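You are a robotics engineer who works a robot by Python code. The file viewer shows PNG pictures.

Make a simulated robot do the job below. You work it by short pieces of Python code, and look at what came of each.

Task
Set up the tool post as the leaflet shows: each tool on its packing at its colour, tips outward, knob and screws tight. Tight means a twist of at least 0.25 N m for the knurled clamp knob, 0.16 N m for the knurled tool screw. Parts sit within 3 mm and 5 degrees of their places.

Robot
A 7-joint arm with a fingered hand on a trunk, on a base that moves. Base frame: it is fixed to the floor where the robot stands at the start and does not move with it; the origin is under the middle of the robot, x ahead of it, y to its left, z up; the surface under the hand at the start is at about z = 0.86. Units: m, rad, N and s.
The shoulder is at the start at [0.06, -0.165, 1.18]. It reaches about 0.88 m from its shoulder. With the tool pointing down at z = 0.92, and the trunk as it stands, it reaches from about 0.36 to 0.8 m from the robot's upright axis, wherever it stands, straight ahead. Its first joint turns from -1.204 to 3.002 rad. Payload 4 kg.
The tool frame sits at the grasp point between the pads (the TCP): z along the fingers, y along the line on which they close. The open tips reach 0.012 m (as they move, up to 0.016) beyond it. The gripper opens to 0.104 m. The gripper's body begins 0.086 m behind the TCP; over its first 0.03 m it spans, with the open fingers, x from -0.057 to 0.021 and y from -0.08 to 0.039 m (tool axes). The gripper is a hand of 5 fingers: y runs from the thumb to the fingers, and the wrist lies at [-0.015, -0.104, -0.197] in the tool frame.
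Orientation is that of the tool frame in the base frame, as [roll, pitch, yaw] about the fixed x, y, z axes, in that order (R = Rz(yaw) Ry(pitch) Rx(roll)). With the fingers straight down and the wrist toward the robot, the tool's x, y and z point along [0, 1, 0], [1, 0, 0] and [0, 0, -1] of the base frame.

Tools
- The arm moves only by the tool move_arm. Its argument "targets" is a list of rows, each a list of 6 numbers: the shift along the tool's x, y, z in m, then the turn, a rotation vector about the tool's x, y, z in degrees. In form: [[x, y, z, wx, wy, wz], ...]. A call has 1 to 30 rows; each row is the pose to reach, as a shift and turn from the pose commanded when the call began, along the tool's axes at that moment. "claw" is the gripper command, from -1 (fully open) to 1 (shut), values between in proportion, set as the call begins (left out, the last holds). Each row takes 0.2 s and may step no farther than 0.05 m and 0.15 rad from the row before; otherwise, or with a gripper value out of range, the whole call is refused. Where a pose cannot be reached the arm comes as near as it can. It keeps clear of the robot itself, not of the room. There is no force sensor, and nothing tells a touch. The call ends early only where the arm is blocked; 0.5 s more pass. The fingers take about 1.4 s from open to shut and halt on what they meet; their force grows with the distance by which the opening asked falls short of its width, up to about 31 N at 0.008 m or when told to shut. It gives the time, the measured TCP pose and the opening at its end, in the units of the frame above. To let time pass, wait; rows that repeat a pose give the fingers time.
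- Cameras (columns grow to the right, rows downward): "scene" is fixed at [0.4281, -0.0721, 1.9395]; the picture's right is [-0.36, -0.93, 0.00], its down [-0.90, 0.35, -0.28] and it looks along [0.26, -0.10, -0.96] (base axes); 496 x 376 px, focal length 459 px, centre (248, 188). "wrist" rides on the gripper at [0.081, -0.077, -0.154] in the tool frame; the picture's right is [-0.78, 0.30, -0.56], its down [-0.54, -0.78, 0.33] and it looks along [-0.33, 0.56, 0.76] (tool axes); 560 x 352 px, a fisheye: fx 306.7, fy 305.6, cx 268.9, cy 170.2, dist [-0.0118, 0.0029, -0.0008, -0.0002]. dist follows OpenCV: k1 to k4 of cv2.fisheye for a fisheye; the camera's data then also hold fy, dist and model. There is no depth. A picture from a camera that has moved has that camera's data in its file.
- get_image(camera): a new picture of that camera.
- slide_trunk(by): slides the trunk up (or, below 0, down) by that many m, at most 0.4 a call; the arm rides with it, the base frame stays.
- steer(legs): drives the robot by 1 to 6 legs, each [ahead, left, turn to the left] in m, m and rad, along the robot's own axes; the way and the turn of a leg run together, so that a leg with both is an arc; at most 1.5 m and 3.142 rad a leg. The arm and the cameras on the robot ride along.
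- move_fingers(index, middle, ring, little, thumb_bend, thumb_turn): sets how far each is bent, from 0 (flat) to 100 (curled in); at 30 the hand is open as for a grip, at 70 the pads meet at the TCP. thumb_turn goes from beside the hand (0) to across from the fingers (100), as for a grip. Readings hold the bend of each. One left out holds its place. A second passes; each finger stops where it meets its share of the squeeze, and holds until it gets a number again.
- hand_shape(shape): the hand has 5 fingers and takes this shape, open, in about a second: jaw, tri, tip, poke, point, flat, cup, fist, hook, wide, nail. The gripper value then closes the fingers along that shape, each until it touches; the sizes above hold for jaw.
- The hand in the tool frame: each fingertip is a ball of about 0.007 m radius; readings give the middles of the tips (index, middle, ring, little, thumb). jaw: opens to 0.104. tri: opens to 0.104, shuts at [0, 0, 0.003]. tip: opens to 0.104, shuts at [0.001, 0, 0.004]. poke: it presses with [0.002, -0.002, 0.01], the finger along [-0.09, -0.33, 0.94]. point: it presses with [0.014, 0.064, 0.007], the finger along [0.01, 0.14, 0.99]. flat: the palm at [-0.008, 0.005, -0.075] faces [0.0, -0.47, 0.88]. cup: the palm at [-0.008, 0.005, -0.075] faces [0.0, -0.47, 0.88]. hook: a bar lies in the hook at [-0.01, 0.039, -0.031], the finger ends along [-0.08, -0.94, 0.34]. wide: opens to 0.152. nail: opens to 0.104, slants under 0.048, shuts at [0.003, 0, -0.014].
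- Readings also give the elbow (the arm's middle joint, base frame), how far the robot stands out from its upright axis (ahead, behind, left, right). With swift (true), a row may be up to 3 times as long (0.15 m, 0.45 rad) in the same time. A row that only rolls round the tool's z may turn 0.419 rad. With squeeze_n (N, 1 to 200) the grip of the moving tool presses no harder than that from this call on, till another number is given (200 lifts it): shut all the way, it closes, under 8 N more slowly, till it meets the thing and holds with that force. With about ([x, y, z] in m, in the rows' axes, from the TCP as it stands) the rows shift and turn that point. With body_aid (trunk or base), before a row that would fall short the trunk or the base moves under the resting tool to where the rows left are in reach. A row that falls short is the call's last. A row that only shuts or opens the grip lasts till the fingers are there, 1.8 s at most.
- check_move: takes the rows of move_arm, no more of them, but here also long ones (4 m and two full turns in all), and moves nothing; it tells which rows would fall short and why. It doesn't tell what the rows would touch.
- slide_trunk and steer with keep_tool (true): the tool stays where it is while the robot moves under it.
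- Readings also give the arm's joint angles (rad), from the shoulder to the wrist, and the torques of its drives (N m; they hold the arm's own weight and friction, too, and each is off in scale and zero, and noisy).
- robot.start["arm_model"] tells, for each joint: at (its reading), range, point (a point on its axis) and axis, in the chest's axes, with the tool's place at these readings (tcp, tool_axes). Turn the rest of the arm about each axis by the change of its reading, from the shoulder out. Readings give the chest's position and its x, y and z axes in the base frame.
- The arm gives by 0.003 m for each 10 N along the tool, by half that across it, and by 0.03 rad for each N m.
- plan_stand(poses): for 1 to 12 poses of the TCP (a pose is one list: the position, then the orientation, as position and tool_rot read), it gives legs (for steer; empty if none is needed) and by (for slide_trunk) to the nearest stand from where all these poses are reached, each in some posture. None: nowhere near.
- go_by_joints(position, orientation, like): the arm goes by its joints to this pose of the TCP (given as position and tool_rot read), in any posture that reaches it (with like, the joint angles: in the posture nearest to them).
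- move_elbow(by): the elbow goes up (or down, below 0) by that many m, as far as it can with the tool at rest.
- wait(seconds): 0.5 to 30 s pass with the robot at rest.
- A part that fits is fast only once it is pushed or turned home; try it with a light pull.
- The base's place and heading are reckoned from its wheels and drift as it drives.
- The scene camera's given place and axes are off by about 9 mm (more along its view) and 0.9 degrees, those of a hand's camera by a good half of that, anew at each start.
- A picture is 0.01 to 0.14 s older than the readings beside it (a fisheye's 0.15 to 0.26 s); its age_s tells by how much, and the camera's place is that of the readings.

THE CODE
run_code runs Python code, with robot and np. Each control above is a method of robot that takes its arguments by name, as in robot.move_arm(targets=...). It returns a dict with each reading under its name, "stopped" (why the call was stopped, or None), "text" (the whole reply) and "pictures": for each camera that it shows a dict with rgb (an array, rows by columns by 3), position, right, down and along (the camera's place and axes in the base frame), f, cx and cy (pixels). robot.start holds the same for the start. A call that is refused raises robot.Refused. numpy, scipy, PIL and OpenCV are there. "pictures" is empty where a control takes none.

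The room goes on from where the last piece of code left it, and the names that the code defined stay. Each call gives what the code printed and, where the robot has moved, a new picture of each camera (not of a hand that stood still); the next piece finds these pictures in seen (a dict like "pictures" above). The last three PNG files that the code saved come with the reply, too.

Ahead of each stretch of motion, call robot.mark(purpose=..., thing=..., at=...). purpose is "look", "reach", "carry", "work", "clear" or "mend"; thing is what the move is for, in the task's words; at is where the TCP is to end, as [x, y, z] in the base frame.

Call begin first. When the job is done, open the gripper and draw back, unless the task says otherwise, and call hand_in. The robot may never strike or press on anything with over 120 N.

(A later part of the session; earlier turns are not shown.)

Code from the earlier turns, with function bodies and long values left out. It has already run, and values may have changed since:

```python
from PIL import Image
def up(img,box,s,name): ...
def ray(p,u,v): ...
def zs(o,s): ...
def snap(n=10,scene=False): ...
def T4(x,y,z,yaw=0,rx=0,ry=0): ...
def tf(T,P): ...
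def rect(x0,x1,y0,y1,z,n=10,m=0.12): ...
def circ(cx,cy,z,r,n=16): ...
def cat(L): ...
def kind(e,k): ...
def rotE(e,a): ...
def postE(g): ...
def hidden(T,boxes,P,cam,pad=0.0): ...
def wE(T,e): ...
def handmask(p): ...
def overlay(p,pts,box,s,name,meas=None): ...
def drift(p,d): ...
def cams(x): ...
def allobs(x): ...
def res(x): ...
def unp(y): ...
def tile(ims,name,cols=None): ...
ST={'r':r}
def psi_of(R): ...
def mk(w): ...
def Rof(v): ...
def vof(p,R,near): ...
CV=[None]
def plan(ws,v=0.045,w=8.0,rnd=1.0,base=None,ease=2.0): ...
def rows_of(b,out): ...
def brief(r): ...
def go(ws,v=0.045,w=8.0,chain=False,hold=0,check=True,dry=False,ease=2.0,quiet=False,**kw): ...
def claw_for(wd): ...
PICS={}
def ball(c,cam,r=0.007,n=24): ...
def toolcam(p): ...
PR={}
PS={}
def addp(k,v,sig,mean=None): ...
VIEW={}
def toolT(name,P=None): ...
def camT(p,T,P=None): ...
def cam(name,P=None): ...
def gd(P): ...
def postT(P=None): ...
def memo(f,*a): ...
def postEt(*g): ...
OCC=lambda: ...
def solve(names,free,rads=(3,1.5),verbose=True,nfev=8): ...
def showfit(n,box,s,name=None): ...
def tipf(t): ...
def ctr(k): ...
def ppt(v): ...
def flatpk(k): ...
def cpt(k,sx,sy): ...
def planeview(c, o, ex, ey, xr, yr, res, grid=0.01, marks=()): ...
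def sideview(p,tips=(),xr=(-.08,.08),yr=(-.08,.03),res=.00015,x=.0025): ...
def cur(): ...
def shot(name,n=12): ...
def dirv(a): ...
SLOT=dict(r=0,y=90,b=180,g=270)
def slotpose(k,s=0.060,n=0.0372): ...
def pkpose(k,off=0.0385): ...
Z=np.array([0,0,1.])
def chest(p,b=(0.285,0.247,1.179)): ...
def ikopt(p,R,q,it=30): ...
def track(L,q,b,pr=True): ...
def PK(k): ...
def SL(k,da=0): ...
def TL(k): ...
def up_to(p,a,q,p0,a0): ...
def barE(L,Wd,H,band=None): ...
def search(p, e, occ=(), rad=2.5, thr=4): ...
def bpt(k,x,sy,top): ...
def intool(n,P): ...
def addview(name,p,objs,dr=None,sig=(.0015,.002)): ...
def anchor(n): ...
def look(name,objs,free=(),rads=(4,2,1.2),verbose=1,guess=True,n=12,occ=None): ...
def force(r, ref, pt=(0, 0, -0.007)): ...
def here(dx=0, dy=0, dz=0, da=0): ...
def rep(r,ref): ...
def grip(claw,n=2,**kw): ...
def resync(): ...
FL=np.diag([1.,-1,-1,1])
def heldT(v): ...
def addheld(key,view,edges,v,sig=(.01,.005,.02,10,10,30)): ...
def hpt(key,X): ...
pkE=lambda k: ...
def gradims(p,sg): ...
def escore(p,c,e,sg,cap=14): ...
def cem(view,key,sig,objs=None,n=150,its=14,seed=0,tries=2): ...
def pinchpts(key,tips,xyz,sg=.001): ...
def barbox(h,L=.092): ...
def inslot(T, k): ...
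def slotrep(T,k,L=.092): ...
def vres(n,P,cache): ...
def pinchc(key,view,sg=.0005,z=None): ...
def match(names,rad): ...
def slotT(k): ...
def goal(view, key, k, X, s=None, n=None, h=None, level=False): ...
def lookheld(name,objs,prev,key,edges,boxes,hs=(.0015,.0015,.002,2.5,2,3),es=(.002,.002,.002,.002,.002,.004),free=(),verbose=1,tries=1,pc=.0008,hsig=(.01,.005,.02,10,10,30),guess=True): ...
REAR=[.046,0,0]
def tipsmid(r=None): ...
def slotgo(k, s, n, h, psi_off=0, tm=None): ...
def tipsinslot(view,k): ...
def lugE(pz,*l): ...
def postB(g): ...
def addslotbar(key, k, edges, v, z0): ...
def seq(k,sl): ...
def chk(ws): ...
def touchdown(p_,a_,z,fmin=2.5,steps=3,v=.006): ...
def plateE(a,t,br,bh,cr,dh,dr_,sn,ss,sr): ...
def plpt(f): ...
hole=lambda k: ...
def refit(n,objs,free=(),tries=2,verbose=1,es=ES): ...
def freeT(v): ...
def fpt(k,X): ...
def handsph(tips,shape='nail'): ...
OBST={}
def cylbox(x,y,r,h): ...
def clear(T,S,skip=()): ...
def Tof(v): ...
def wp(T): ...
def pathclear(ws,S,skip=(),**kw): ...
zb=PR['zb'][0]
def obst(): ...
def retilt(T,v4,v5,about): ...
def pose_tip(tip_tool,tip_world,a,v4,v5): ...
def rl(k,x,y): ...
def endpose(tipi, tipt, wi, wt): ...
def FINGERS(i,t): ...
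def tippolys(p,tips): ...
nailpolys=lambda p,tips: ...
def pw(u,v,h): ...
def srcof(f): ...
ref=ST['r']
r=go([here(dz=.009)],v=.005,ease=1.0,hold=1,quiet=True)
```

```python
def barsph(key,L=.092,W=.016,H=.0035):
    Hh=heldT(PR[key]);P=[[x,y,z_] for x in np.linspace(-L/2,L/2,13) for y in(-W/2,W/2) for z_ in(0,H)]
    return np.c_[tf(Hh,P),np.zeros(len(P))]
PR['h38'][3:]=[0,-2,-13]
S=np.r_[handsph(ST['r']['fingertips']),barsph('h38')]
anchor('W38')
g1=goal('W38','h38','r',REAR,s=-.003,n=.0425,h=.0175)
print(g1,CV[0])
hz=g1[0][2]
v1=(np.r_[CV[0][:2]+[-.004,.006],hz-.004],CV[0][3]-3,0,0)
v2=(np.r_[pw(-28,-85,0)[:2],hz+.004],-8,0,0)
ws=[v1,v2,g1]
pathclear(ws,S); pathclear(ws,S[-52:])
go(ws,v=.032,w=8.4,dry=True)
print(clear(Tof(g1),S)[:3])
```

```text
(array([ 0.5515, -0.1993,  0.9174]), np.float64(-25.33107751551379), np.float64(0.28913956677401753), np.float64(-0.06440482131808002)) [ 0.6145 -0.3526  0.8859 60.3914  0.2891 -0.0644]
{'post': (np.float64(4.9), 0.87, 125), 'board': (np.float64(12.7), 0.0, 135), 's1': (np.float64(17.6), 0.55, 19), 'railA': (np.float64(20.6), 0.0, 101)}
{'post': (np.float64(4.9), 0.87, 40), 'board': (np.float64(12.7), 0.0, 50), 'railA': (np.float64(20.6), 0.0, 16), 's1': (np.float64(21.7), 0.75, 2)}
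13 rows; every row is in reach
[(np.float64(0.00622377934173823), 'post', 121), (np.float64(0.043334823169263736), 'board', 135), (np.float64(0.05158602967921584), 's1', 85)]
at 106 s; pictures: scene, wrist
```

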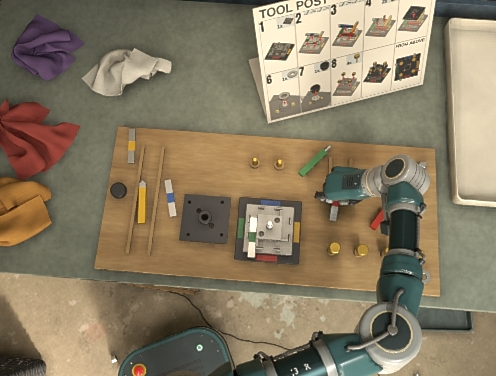

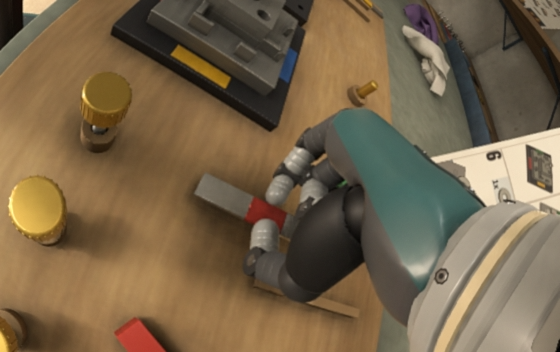

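```python
g1=(g1[0]+Z*.002,)+g1[1:]
v1=(np.r_[CV[0][:2]+[-.004,.006],hz-.003],CV[0][3]-3,.29,0)
v2=(np.r_[pw(-28,-85,0)[:2],hz+.008],-8,.29,0)
robot.mark(purpose='carry',thing='red packing',at=g1[0].round(4).tolist())
r=go([v1,v2,g1],v=.032,w=8.4)
look('W39',[],guess=False)
up(PICS['W39']['rgb'],(130,60,370,300),5,'a.png')
```

```text
t 109.9 pose [0.5501, -0.1973, 0.9204, -25.1409, 0.2631, 0.1146] w 0.0112 stopped None | err mm [-1.4  2.   1. ] [ 0.19 -0.03  0.18]
   q [1.583, 2.278, -1.824, 2.398, 0.956, -0.894, 0.749] tau [-2.46, -1.46, 6.04, 3.05, -0.29, 0.82, -0.12] tips [0.0036, 0.0127, -0.0139] [0.0029, -0.0153, -0.0148] chest z 1.1801
at 110 s; pictures: scene, wrist, a.png
```

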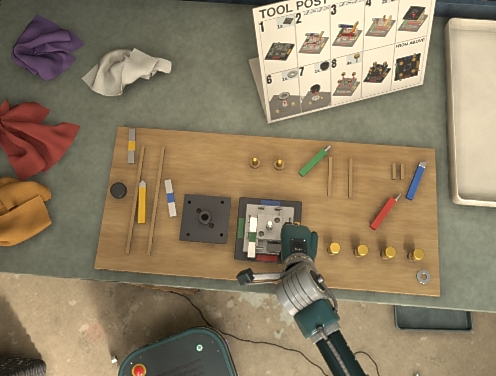

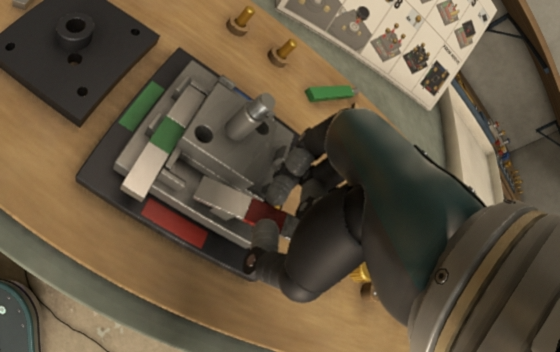

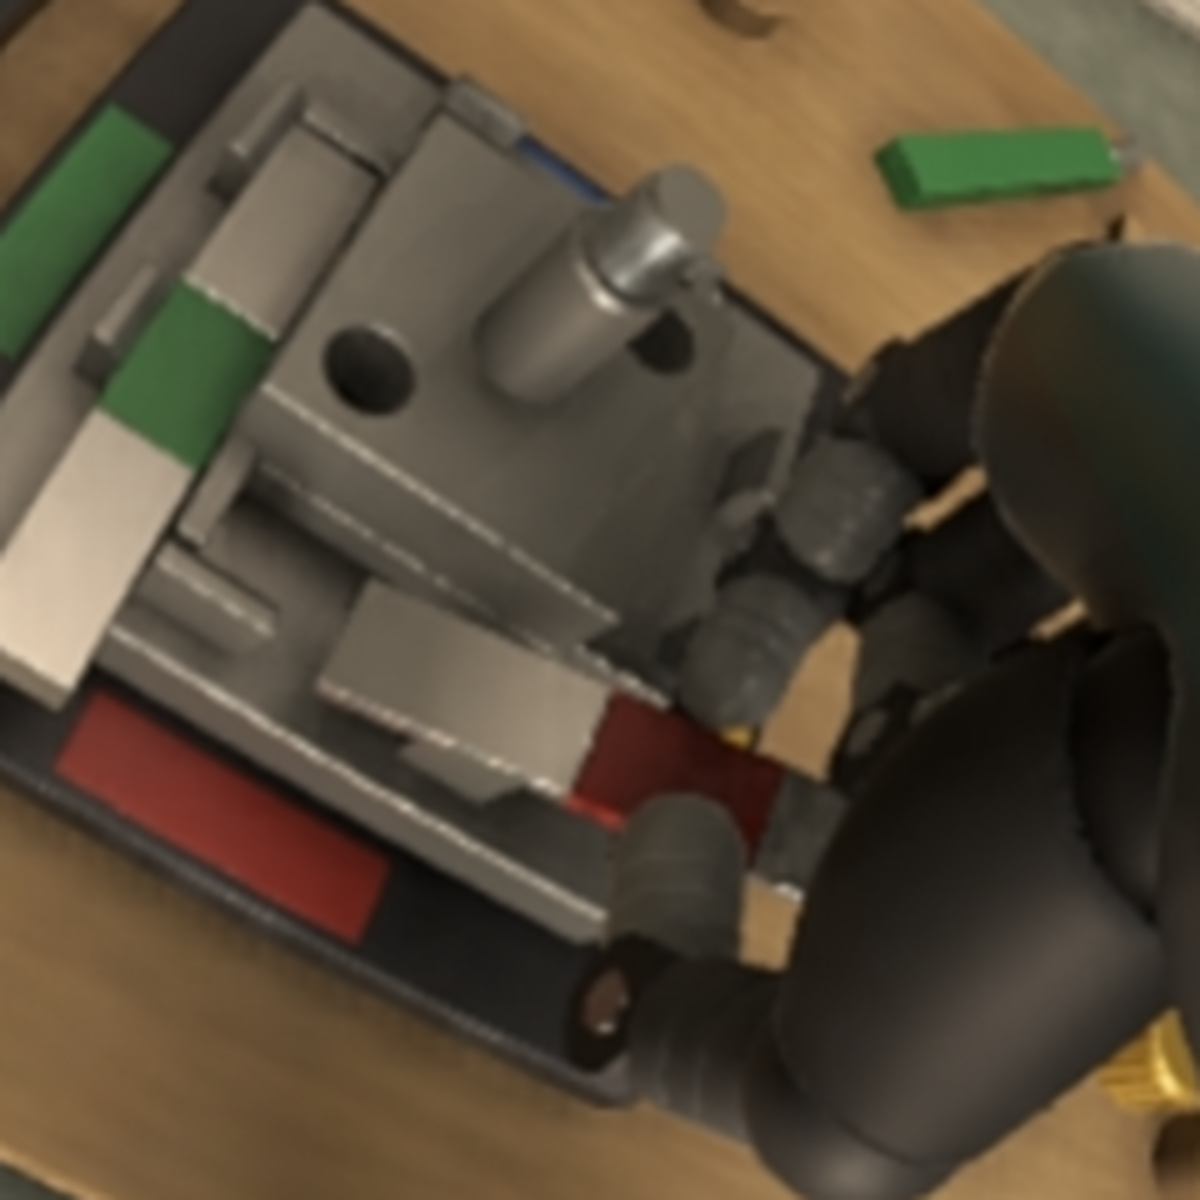

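```python
z=zs((130,60),5)
lookheld('W39',['post','lugs','gp_in','plate'],'h38','h39',pkE('rp'),barbox(.0035),hs=(.001,.001,.002,2,3,4),es=(.002,.002,.002,.002,.002,.003),tries=2,guess=False)
VIEW['W39']['pts']=[(hpt('h39',[.0462,-.008,.0035]),z(372,580),.7),(hpt('h39',[.0462,.008,.0035]),z(318,683),.7),(hpt('h39',[.01225,-.008,.0035]),z(613,692),.7),(hpt('h39',[.01225,.008,.0035]),z(570,797),.7),(hpt('h39',[-.01225,-.008,.0035]),z(786,768),.7),(hpt('h39',[-.01225,.008,.0035]),z(752,868),1)]
solve(['W39'],['h39'],(1.5,1.2))
T=toolT('W39')@heldT(PR['h39']);slotrep(T,'r');print(tipsinslot('W39','r'))
showfit('W39',(60,40,370,300),5,'a.png')
```

```text
h39 [  0.0008  -0.0005  -0.0035   1.2044  -4.3528 -18.7849] +- [0.0004 0.0006 0.0012 1.2187 4.1344 2.2271]
e_W39 [-0.0016  0.0005  0.0005  0.0002 -0.0003 -0.    ] +- [0.0001 0.0001 0.0002 0.0011 0.0009 0.0006]
{'W39': (365, 0.2)} cost 117.8 1.6
h39 [  0.0007  -0.0005  -0.0033   1.121   -3.0129 -18.3299] +- [0.0003 0.0005 0.0009 0.8628 2.4654 1.6689]
e_W39 [-0.0016  0.0005  0.0005  0.0002 -0.0003 -0.    ] +- [0.0001 0.0001 0.0002 0.0011 0.0009 0.0006]
{'W39': (377, 0.2)} cost 122.0 1.5
rear s,n,h [-1.6 46.  12.8] front [85.8 47.5 41.5] yaw,pitch,roll [-1.  18.2 -2.9]
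[[39.2 33.5 37.7]
 [40.  61.5 38.7]]
at 110 s; pictures: a.png
```

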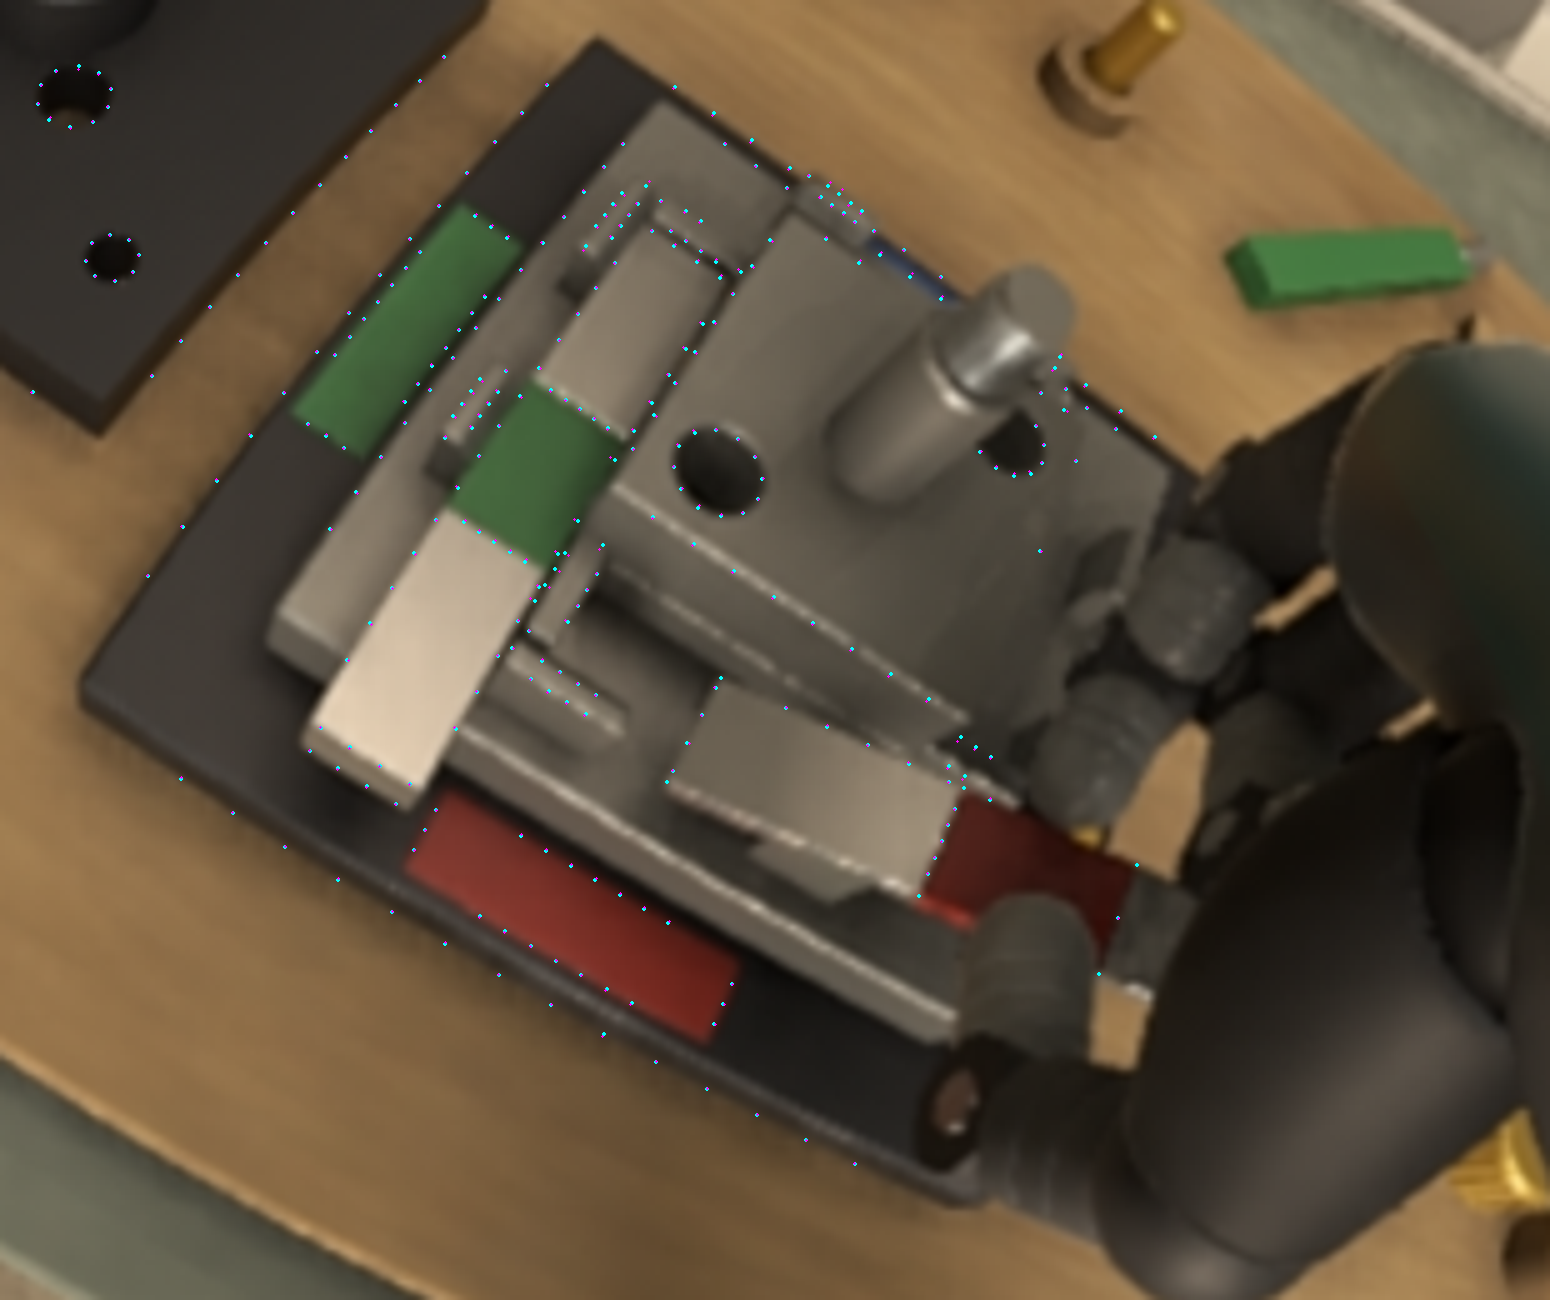

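```python
anchor('W39')
g=goal('W39','h39','r',REAR,s=-.001,n=.0377,h=.0095)
g=(g[0],g[1]-0.5,0,0)
r=go([(g[0]+Z*.003,)+g[1:],g],v=.008,ease=1.2)
lookheld('W40',['post','lugs','gp_in','plate'],'h39','h40',pkE('rp'),barbox(.0035),hs=None,es=(.0015,.0015,.0015,.002,.002,.003),guess=False,hsig=(.001,.001,.001,2,3,3))
T=toolT('W40')@heldT(PR['h40']);slotrep(T,'r');print(tipsinslot('W40','r'))
showfit('W40',(130,90,350,290),6,'a.png')
```

```text
t 110.6 pose [0.5578, -0.2025, 0.9181, -25.1408, 0.2631, 0.1719] w 0.0108 stopped None | err mm [ 2.7 -1.5  2. ] [-0.47  0.26  0.17]
   q [1.585, 2.251, -1.827, 2.375, 0.955, -0.89, 0.754] tau [-2.03, -1.3, 6.25, 3.13, -0.37, 0.86, -0.09] tips [0.0036, 0.0127, -0.0139] [0.0025, -0.0138, -0.0152] chest z 1.1801
h40 [  0.0011  -0.0004  -0.0034  -1.6305  -2.382  -19.1622] +- [0.0002 0.0004 0.0007 0.9371 2.5049 1.6598]
e_W40 [-0.002  -0.0004  0.0012 -0.0012 -0.0011  0.0017] +- [0.0001 0.0001 0.0002 0.0011 0.0009 0.0006]
{'W40': (367, 0.2)} cost 111.3 6.0
rear s,n,h [-0.7 40.4 10.8] front [86.3 37.7 40.7] yaw,pitch,roll [ 1.8 19.  -2.3]
[[40.3 26.  36.2]
 [41.4 52.5 37.5]]
at 111 s; pictures: scene, wrist, a.png
```

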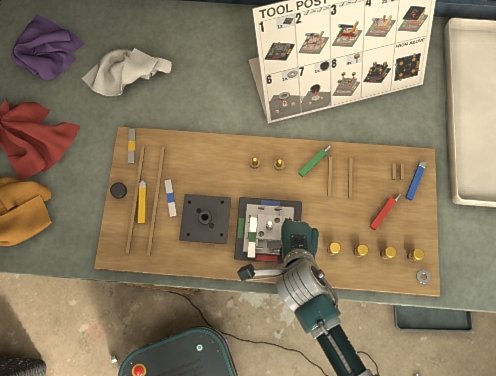

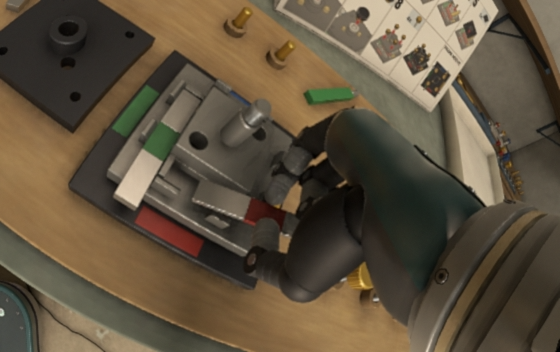

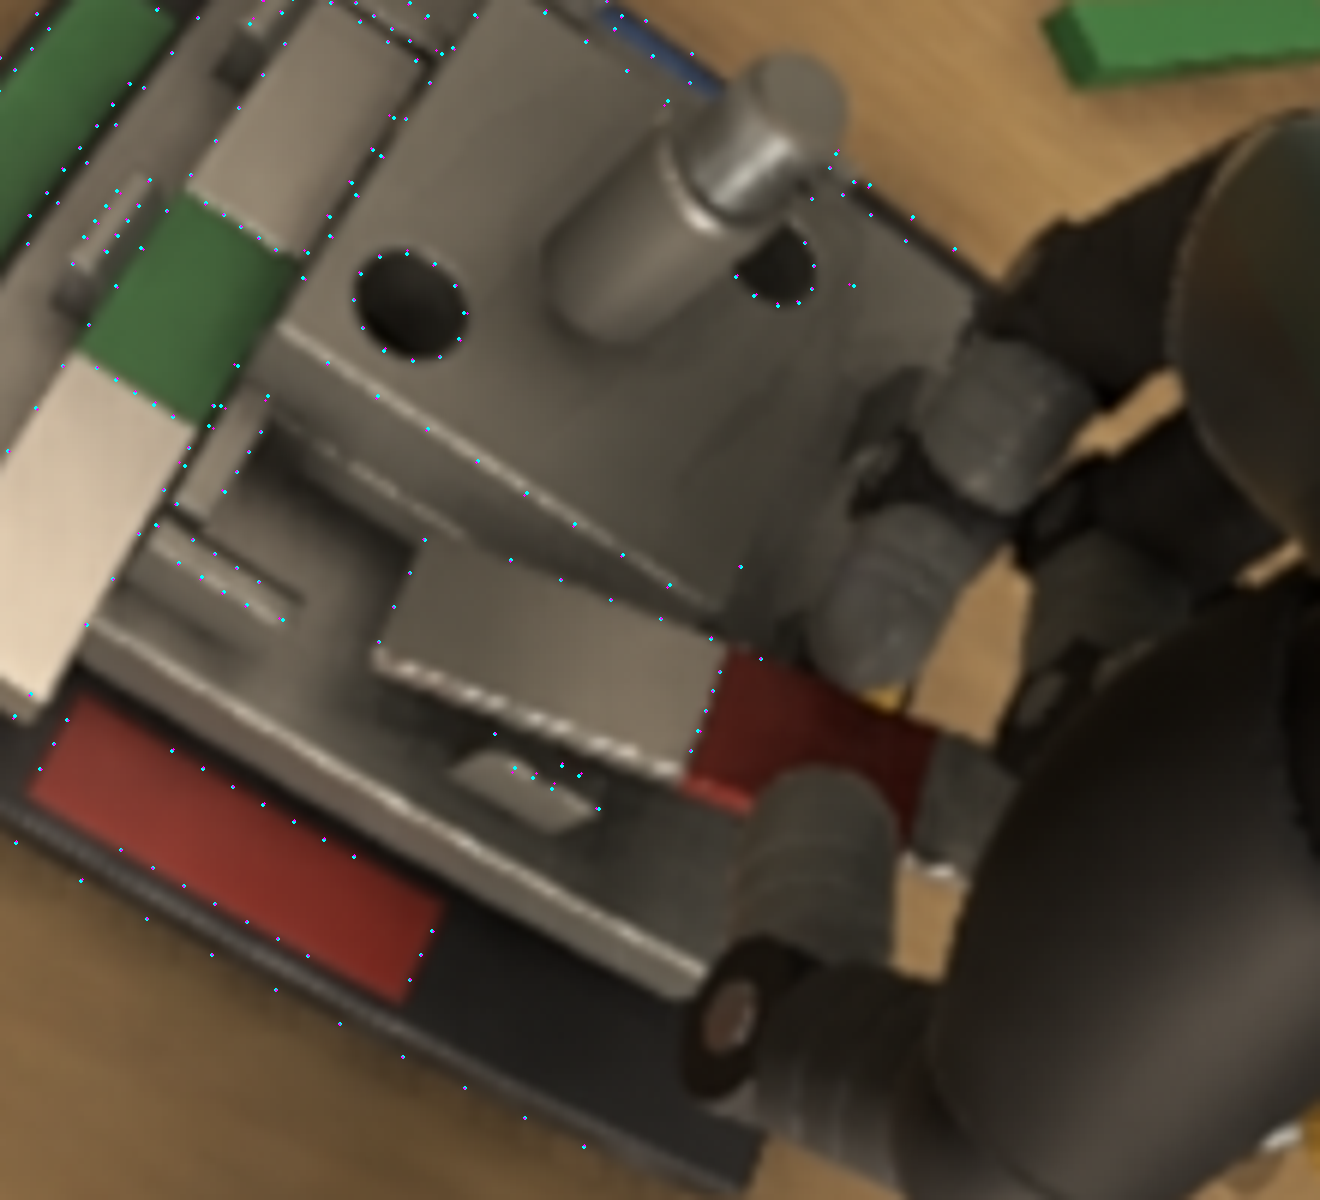

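```python
z=zs((130,90),6)
VIEW['W40']['pts']=[(hpt('h40',[.0462,-.008,.0035]),z(420,543),.7),(hpt('h40',[.0462,.008,.0035]),z(374,655),.7),(hpt('h40',[.01225,-.008,.0035]),z(730,647),.7),(hpt('h40',[.01225,.008,.0035]),z(683,778),.7),(hpt('h40',[-.01225,-.008,.0035]),z(938,733),.7),(hpt('h40',[-.01225,.008,.0035]),z(903,845),1)]
for sg in(3,1,.4):
    PS['h40']=(np.array([.0008,-.0005,-.0035,.8,-3,-20]),np.array([.001,.001,.001,sg,3,6]))
    solve(['W40'],['h40'],(1.5,1.2));slotrep(toolT('W40')@heldT(PR['h40']),'r')
tile([Image.fromarray(PICS[k]['rgb']).crop((180,150,300,270)).resize((540,540),Image.LANCZOS) for k in('W38','W39','W40')],'a.png')
```

```text
h40 [  0.0011  -0.0003  -0.0034  -2.0612  -1.5023 -18.4782] +- [0.0002 0.0004 0.0007 0.8168 1.8876 1.6623]
e_W40 [-0.002  -0.0004  0.0012 -0.0011 -0.0011  0.0017] +- [0.0001 0.0001 0.0002 0.0011 0.0009 0.0006]
{'W40': (379, 0.2)} cost 119.2 5.1
rear s,n,h [-0.9 40.7 11.3] front [86.4 37.3 40.1] yaw,pitch,roll [ 2.2 18.3 -1.5]
h40 [  0.0011  -0.0006  -0.0037  -0.7268  -1.9962 -20.4618] +- [0.0002 0.0004 0.0007 0.6758 1.9516 1.4454]
e_W40 [-0.002  -0.0004  0.0012 -0.0011 -0.0011  0.0017] +- [0.0001 0.0001 0.0002 0.0011 0.0009 0.0006]
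{'W40': (379, 0.2)} cost 122.5 6.3
rear s,n,h [-0.4 39.9 10. ] front [85.9 38.6 41.9] yaw,pitch,roll [ 0.9 20.3 -1.9]
h40 [  0.0011  -0.0007  -0.0039   0.4635  -2.4876 -22.3462] +- [0.0003 0.0004 0.0007 0.3712 2.0172 1.1102]
e_W40 [-0.002  -0.0004  0.0012 -0.0011 -0.0011  0.0017] +- [0.0001 0.0001 0.0002 0.0011 0.0009 0.0006]
{'W40': (379, 0.2)} cost 125.5 4.9
rear s,n,h [ 0.2 39.2  8.8] front [85.4 39.6 43.5] yaw,pitch,roll [-0.3 22.1 -2.4]
at 111 s; pictures: a.png
```

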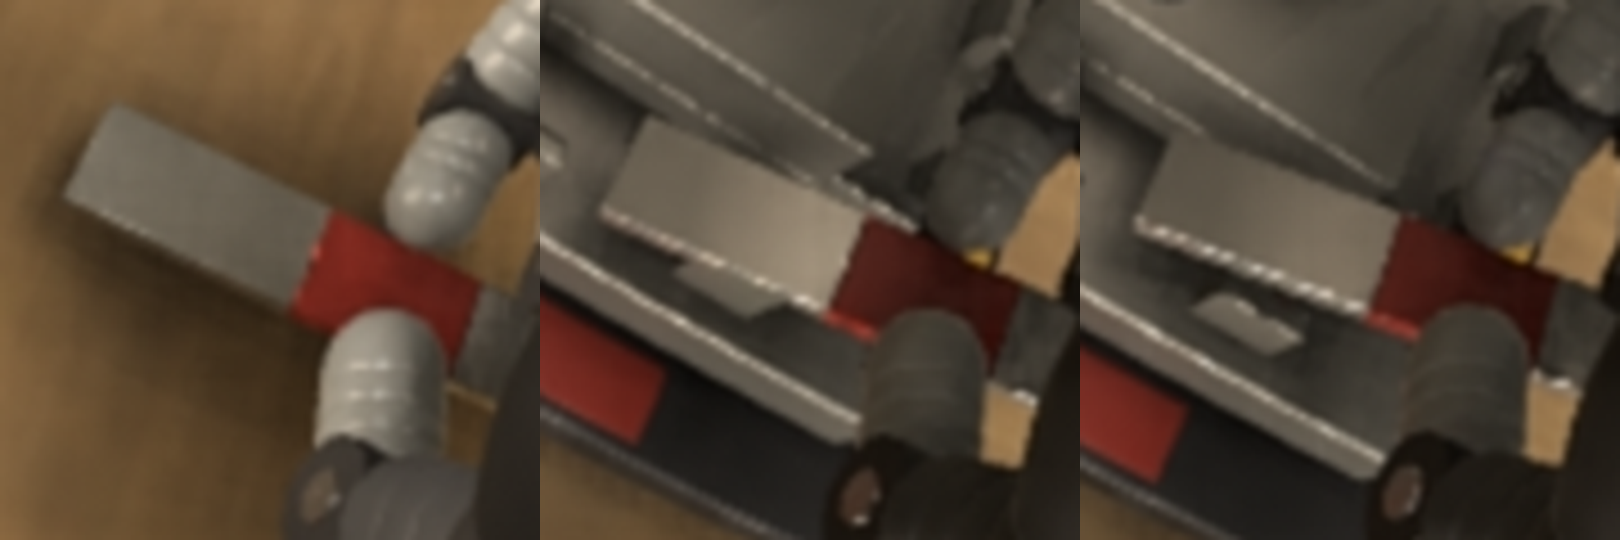

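```python
ref=ST['r']
r=go([here(dy=.0021,dz=-.002),here(dy=.0021,dz=-.0145)],v=.005,ease=1.0,quiet=True);rep(r,ref)
lookheld('W41',['post','lugs','gp_in','plate'],[.001,-.0007,-.0037,.5,-2,-15],'h41',pkE('rp'),barbox(.0035),hs=(.001,.001,.001,1,2,4),es=(.0015,.0015,.0015,.002,.002,.003),guess=True,hsig=(.001,.001,.001,1,3,6))
T=toolT('W41')@heldT(PR['h41']);slotrep(T,'r');print(tipsinslot('W41','r'))
showfit('W41',(130,90,350,290),6,'a.png')
```

```text
z 0.9019 cmd 0.9016 F [ 0.9 -1.6  0.6] tips [0.0036, 0.0127, -0.0139] [0.0025, -0.0138, -0.0152] w 0.0109
h41 [ 0.0012 -0.0001 -0.0041  0.2068 -1.5041 -8.1971] +- [0.0003 0.0004 0.0007 0.8527 2.4952 2.0653]
e_W41 [-0.0022 -0.      0.0009  0.0009 -0.0009 -0.0007] +- [0.0001 0.0001 0.0002 0.001  0.0009 0.0006]
{'W41': (349, 0.21)} cost 117.8 4.8
rear s,n,h [-2.1 36.4  4.8] front [88.9 35.7 18.2] yaw,pitch,roll [ 0.5  8.4 -1.5]
[[40.9 23.2 21.3]
 [42.3 49.7 22.6]]
at 112 s; pictures: scene, wrist, a.png
```

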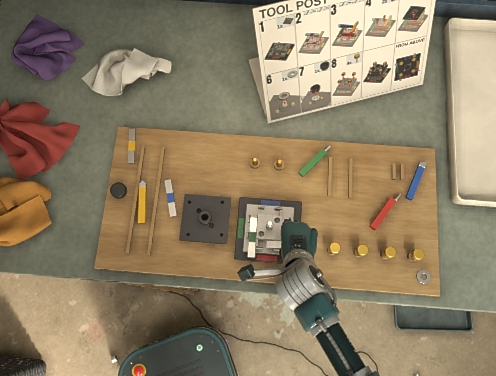

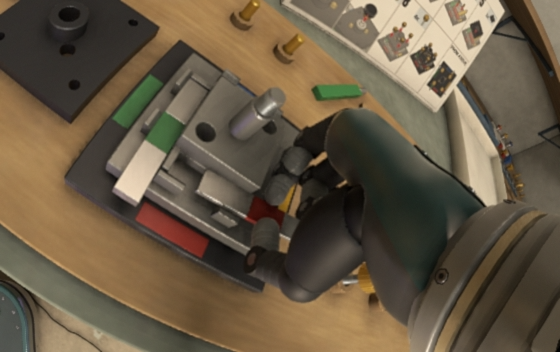

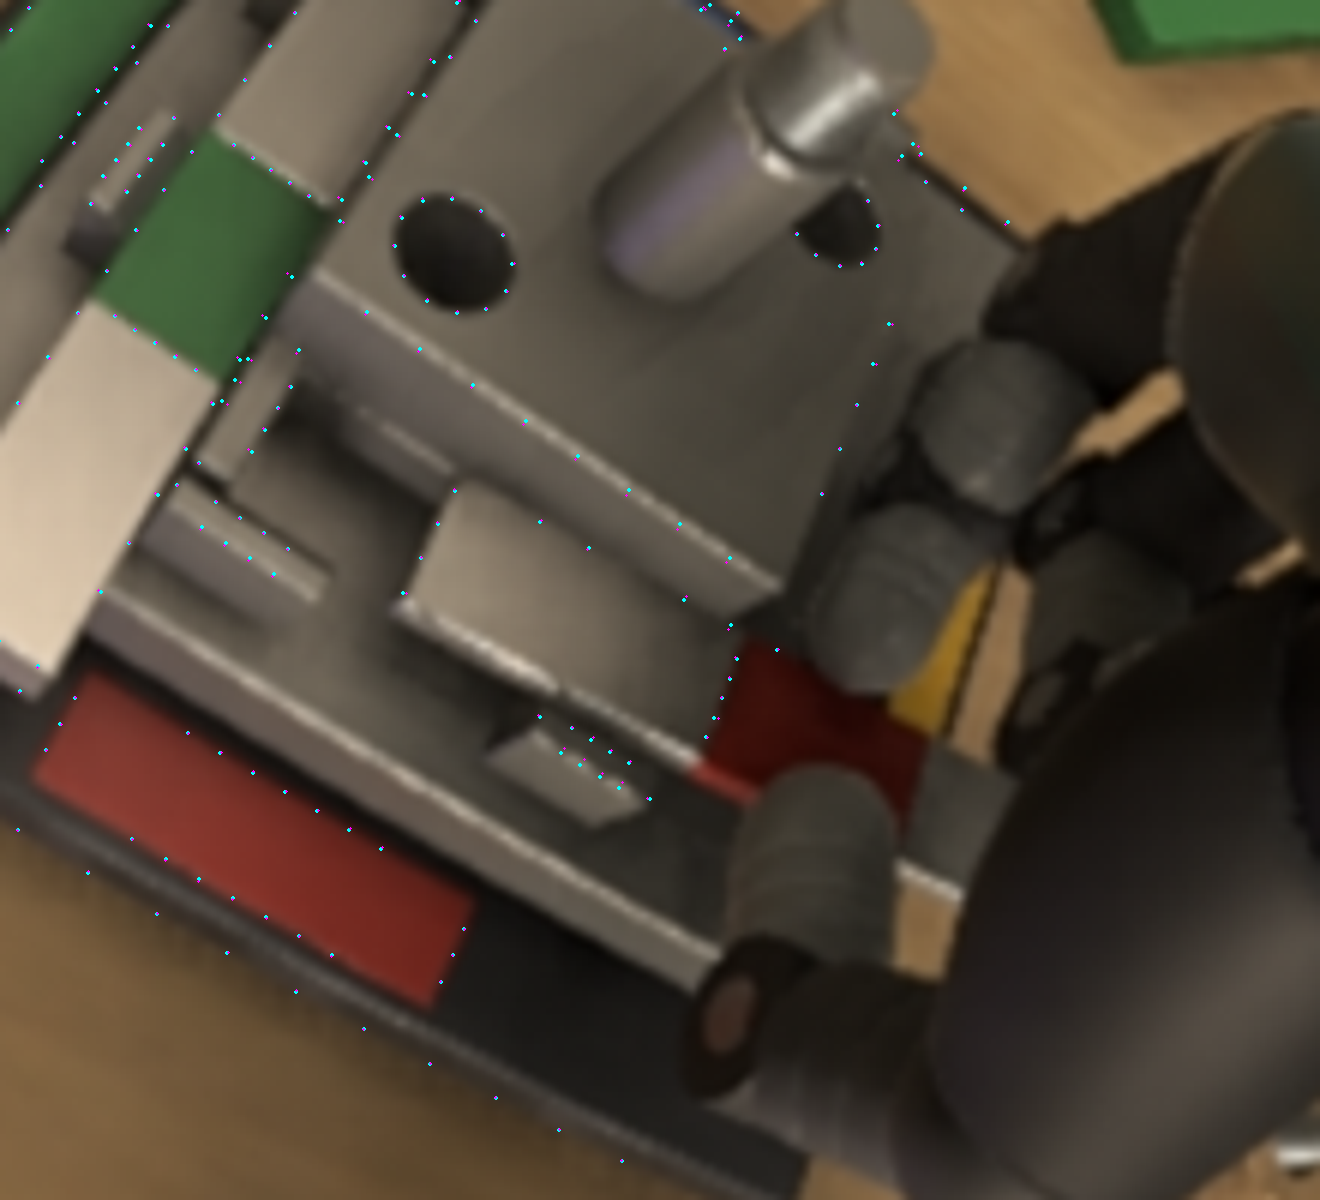

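```python
Ti=np.linalg.inv(slotT('r'))
def inplane(view,u,v,k,ax,val):
    c=cam(view);Ti=np.linalg.inv(slotT(k));o=tf(Ti,c['position']);d=Ti[:3,:3]@ray(c,u,v);X=o+d*(val-o[ax])/d[ax];return (X*[-1000,1000,1000]).round(1)
for v,z,P in(('W39',zs((60,40),5),[(620,570),(700,622),(800,690),(930,745),(1015,800)]),('W40',zs((130,90),6),[(300,435),(465,535)]),('W41',zs((130,90),6),[(380,425),(450,470),(345,405),(400,500)])):
    print(v,(tf(Ti,cam(v)['position'])*[-1000,1000,1000]).round(0),[inplane(v,*z(*p),'r',1,.0283).tolist() for p in P])
z=zs((130,90),6)
for h in(.0035,.006,.009): print(h,inplane('W41',*z(462,478),'r',2,h),inplane('W41',*z(398,600),'r',2,h))
c=cam('W41');T=slotT('r')
ims=[planeview(cam(v),tf(T,[0,.0283,0]),-T[:3,0],-Z,(-.035,.05),(-.03,.005),.00012) for v in('W39','W40','W41')]
tile(ims,'a.png',1)
```

```text
W39 [-37. 131. 186.] [[-20.3, 28.3, 8.3], [-7.4, 28.3, 8.4], [9.5, 28.3, 7.6], [27.8, 28.3, 14.1], [42.8, 28.3, 13.9]]
W40 [-35. 123. 185.] [[-18.8, 28.3, 7.7], [2.4, 28.3, 8.9]]
W41 [-35. 122. 169.] [[-12.9, 28.3, 7.8], [-4.4, 28.3, 8.1], [-17.0, 28.3, 7.2], [-5.5, 28.3, -3.2]]
0.0035 [-1.9 25.6  3.5] [-2.  41.7  3.5]
0.006 [-2.4 27.1  6. ] [-2.5 42.9  6. ]
0.009 [-3.  28.8  9. ] [-3.1 44.3  9. ]
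at 112 s; pictures: a.png
```

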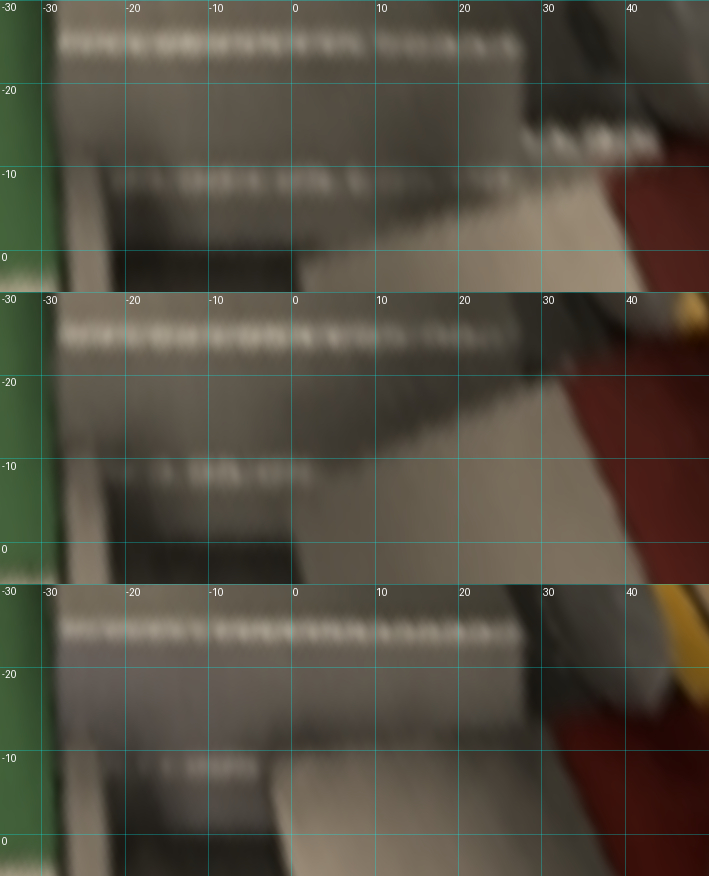

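```python
r=go([here(dy=-.0016,dz=-.0008)],v=.005,ease=0,quiet=True,check=False);rep(r,ref)
r=grip(claw_for(.026),2,squeeze_n=10)
addslotbar('rp_in','r',pkE('rp'),[.043,.037,0],lambda P:0)
look('W42',[],guess=True)
cem('W42','e_W42',(.0015,.0015,.0015,.002,.002,.003),['post','lugs','gp_in','plate'],n=60,its=10,tries=1)
cem('W42','rp_in',(.003,.0015,2),n=80,its=10,tries=2)
VIEW['W42']['objs']=['post','lugs','gp_in','plate','rp_in'];solve(['W42'],['rp_in'],(2,1.5,1.2))
print(tipsinslot('W42','r'))
showfit('W42',(130,90,350,290),6,'a.png')
```

```text
z 0.9027 cmd 0.9008 F [ 3.7 -1.6  2.5] tips [0.0036, 0.0127, -0.0139] [0.0025, -0.0138, -0.0152] w 0.0113
t 113.9 pose [0.5561, -0.2012, 0.902, -24.3961, -0.0913, -0.2865] w 0.0287 stopped None | err mm [ 0.5 -0.   1.2] [ 0.28 -0.09 -0.29]
   q [1.587, 2.241, -1.89, 2.361, 0.888, -0.85, 0.775] tau [-3.44, -0.98, 5.68, 1.41, -0.42, -0.13, -0.19] tips [0.0019, 0.0224, -0.0151] [0.0011, -0.021, -0.014] chest z 1.1801
rp_in [ 0.0431  0.0361 -0.3645] +- [0.0002 0.0002 0.4917]
e_W42 [-0.0011 -0.0002 -0.0003  0.0002 -0.0013 -0.0004] +- [0.0001 0.0001 0.0002 0.001  0.0009 0.0006]
{'W42': (356, 0.23)} cost 124.5 1.2
[[40.9 15.5 20.1]
 [42.3 58.9 18.9]]
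at 114 s; pictures: scene, wrist, a.png
```

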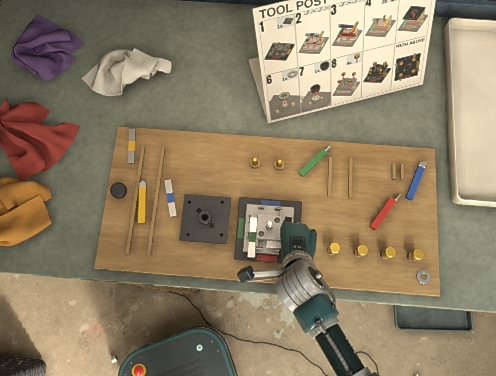

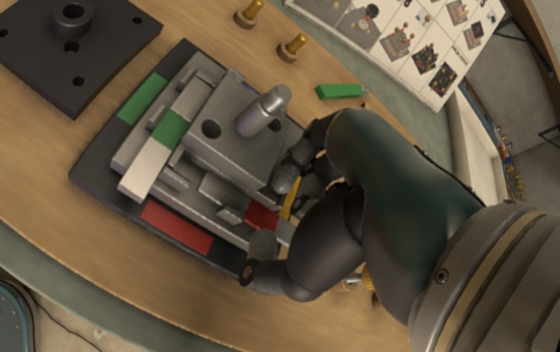

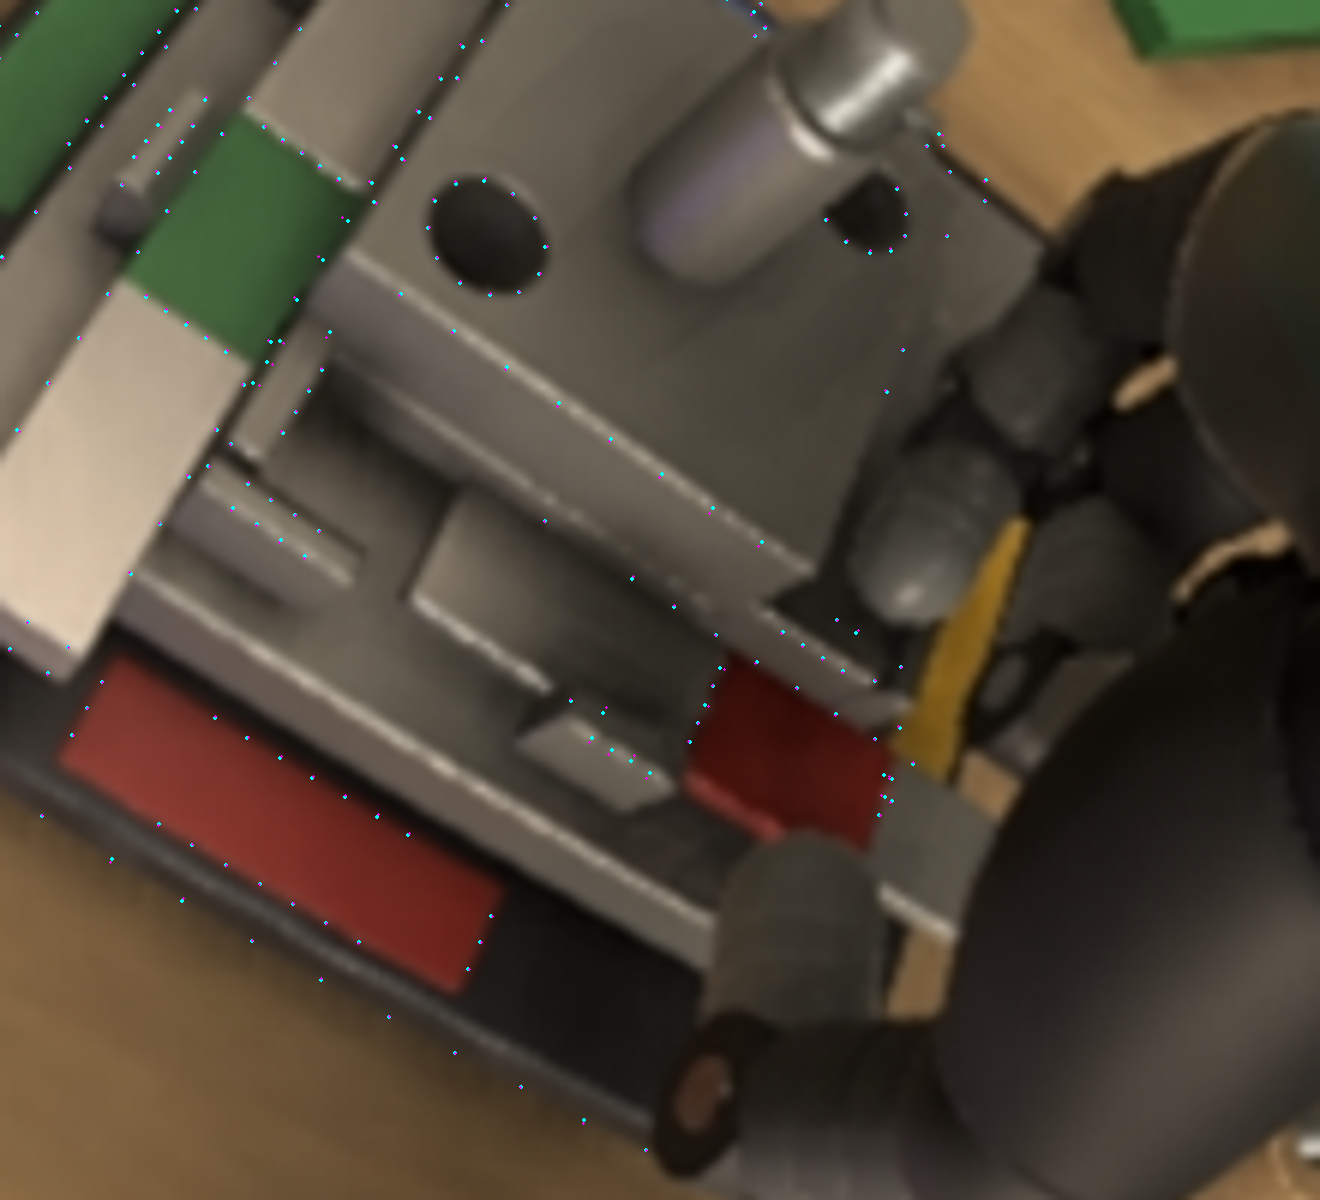

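```python
anchor('W42');tips=ST['r']['fingertips'];S=handsph(tips);ti=np.array([.0022,.0215,-.0145])
w1=slotgo('r',.088,.034,.019,tm=ti);w2=slotgo('r',.102,.0375,.012,tm=ti);w3=slotgo('r',.102,.0375,.0025,tm=ti);w4=slotgo('r',.0762,.0375,.0025,tm=ti)
pathclear([w1,w2,w3,w4],S)
robot.mark(purpose='work',thing='red packing',at=w4[0].round(4).tolist())
r=go([w1,w2,w3,slotgo('r',.092,.0375,.0025,tm=ti)],v=[.022,.014,.008,.008],ease=1.5)
look('W43',[],guess=True)
PR['rp_in'][0]=.04
cem('W43','e_W43',(.0015,.0015,.0015,.002,.002,.003),['post','lugs','gp_in','plate'],n=60,its=10,tries=1)
cem('W43','rp_in',(.003,.0015,2),n=80,its=10,tries=2)
VIEW['W43']['objs']=['post','lugs','gp_in','plate','rp_in'];solve(['W43'],['rp_in'],(2,1.5,1.2))
print(tipsinslot('W43','r'))
showfit('W43',(110,50,330,260),6,'a.png')
```

```text
{'post': (np.float64(1.4), 0.11, 0), 's1': (np.float64(9.6), 0.71, 53), 'board': (np.float64(20.1), 0.79, 15), 's2': (np.float64(48.7), 0.68, 69)}
t 116.0 pose [0.5158, -0.2388, 0.8835, -25.3131, -0.0233, 0.1719] w 0.0263 stopped None | err mm [ 2.2 -1.2 -0.1] [-0.05 -0.02  0.17]
   q [1.541, 2.361, -1.93, 2.272, 0.977, -0.688, 0.585] tau [-5.51, -0.61, 6.09, 3.28, -0.06, 0.92, -0.17] tips [0.0017, 0.0198, -0.0139] [0.0011, -0.021, -0.014] chest z 1.1837
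rp_in [0.0416 0.0367 2.1465] +- [0.0001 0.0001 0.3003]
e_W43 [-0.0018 -0.0006 -0.0011  0.0034  0.0006  0.0023] +- [0.0001 0.0001 0.0001 0.0012 0.0009 0.0008]
{'W43': (320, 0.2)} cost 108.6 6.7
[[94.4 40.3  1.7]
 [95.  81.1  1.9]]
at 116 s; pictures: scene, wrist, a.png
```

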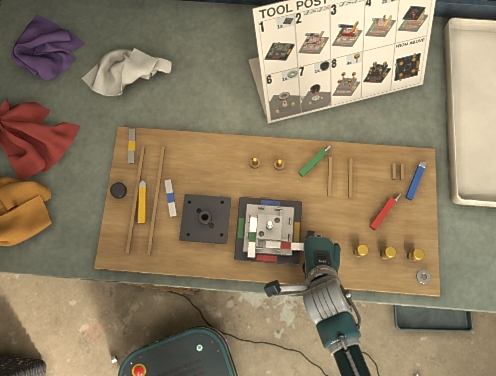

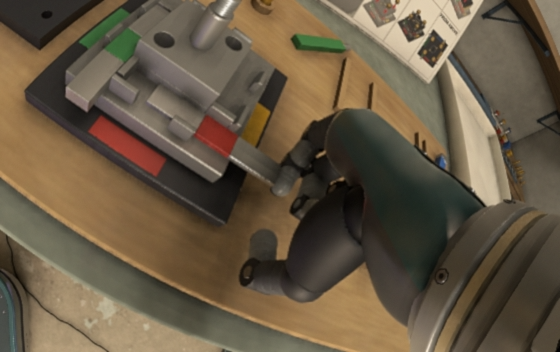

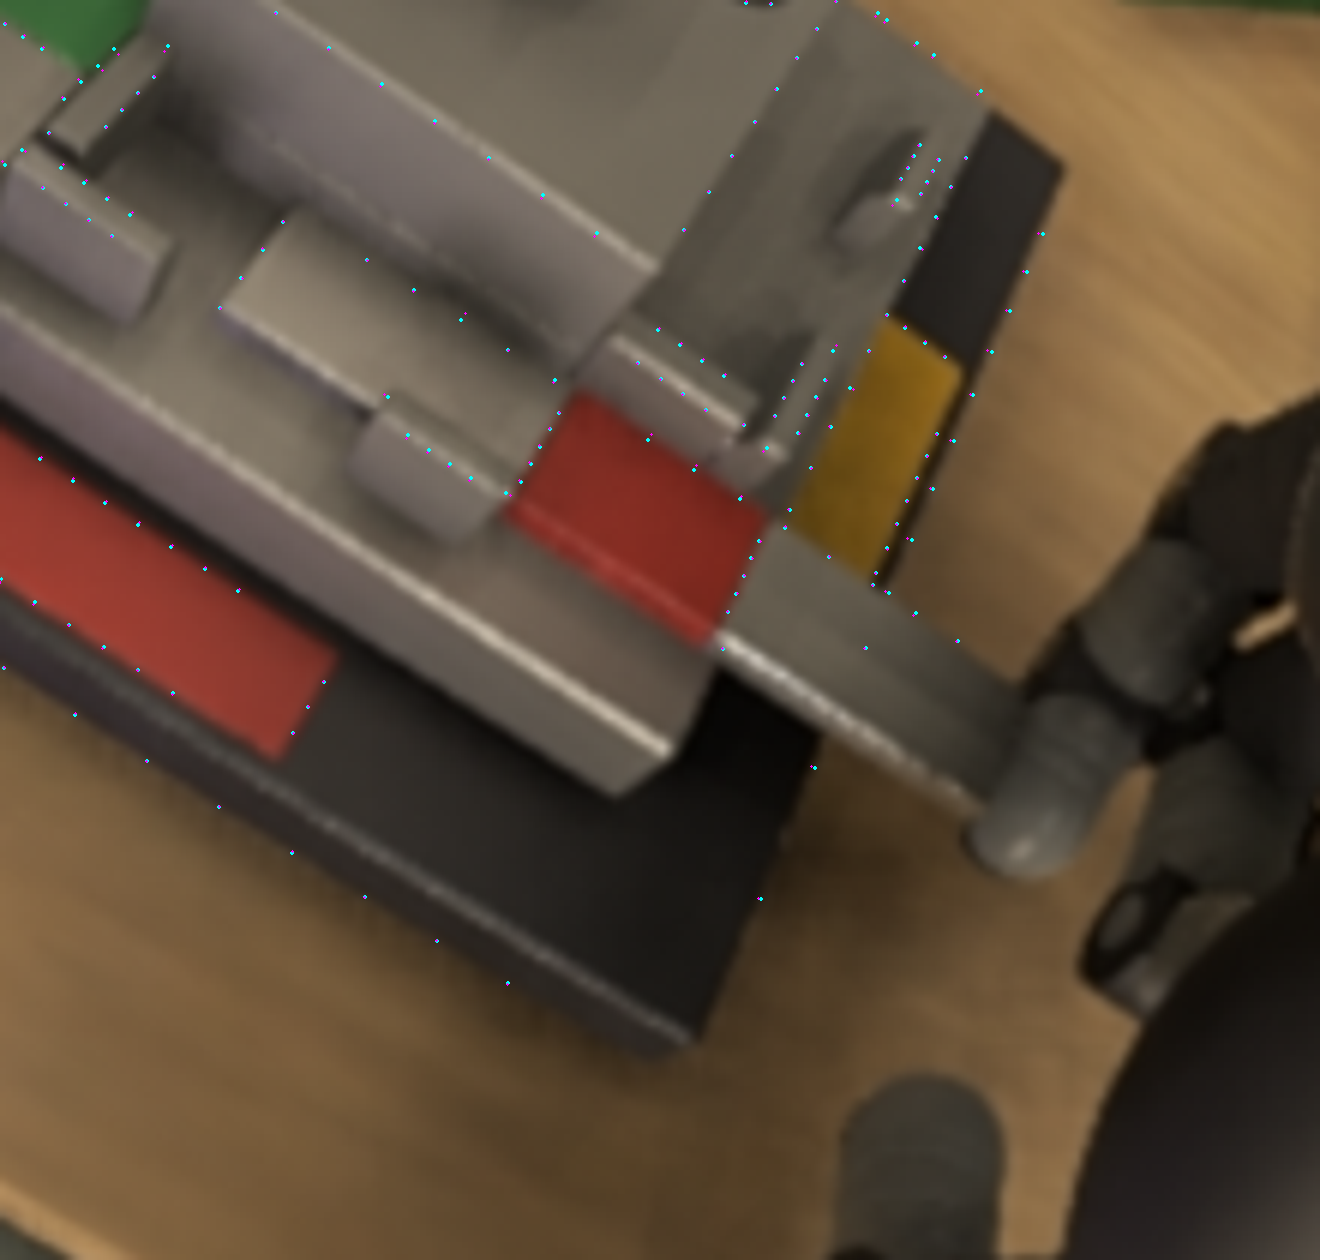

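```python
ref=ST['r']
r=go([here(dx=.006,dy=-.001),here(dx=.0186,dy=-.0016)],v=.005,ease=1.2,quiet=True);rep(r,ref)
def lookslot(name,key,sig=(.003,.0015,2),objs=('post','lugs','gp_in','plate'),guess=True,es=(.0015,.0015,.0015,.002,.002,.003)):
    look(name,[],guess=guess)
    cem(name,'e_'+name,es,list(objs),n=60,its=10,tries=1)
    cem(name,key,sig,n=80,its=10,tries=2);PS[key]=(PR[key].copy(),PS[key][1])
    VIEW[name]['objs']=list(objs)+[key];solve([name],[key],(2,1.5,1.2))
PR['rp_in'][:]=[.0235,.0367,0]
lookslot('W44','rp_in');print(tipsinslot('W44','r'))
showfit('W44',(110,60,330,260),6,'a.png')
```

```text
z 0.8826 cmd 0.8836 F [-0.6 -1.6 -0.7] tips [0.0017, 0.0198, -0.0139] [0.0011, -0.021, -0.014] w 0.0264
rp_in [ 0.0236  0.0365 -1.1047] +- [0.0001 0.0001 0.2927]
e_W44 [-0.0004  0.0004 -0.0009  0.004  -0.0008  0.0018] +- [0.0001 0.0001 0.0001 0.0012 0.0009 0.0007]
{'W44': (336, 0.2)} cost 132.1 5.6
[[75.4 42.6  0.3]
 [75.8 83.4  0.5]]
at 118 s; pictures: scene, wrist, a.png
```

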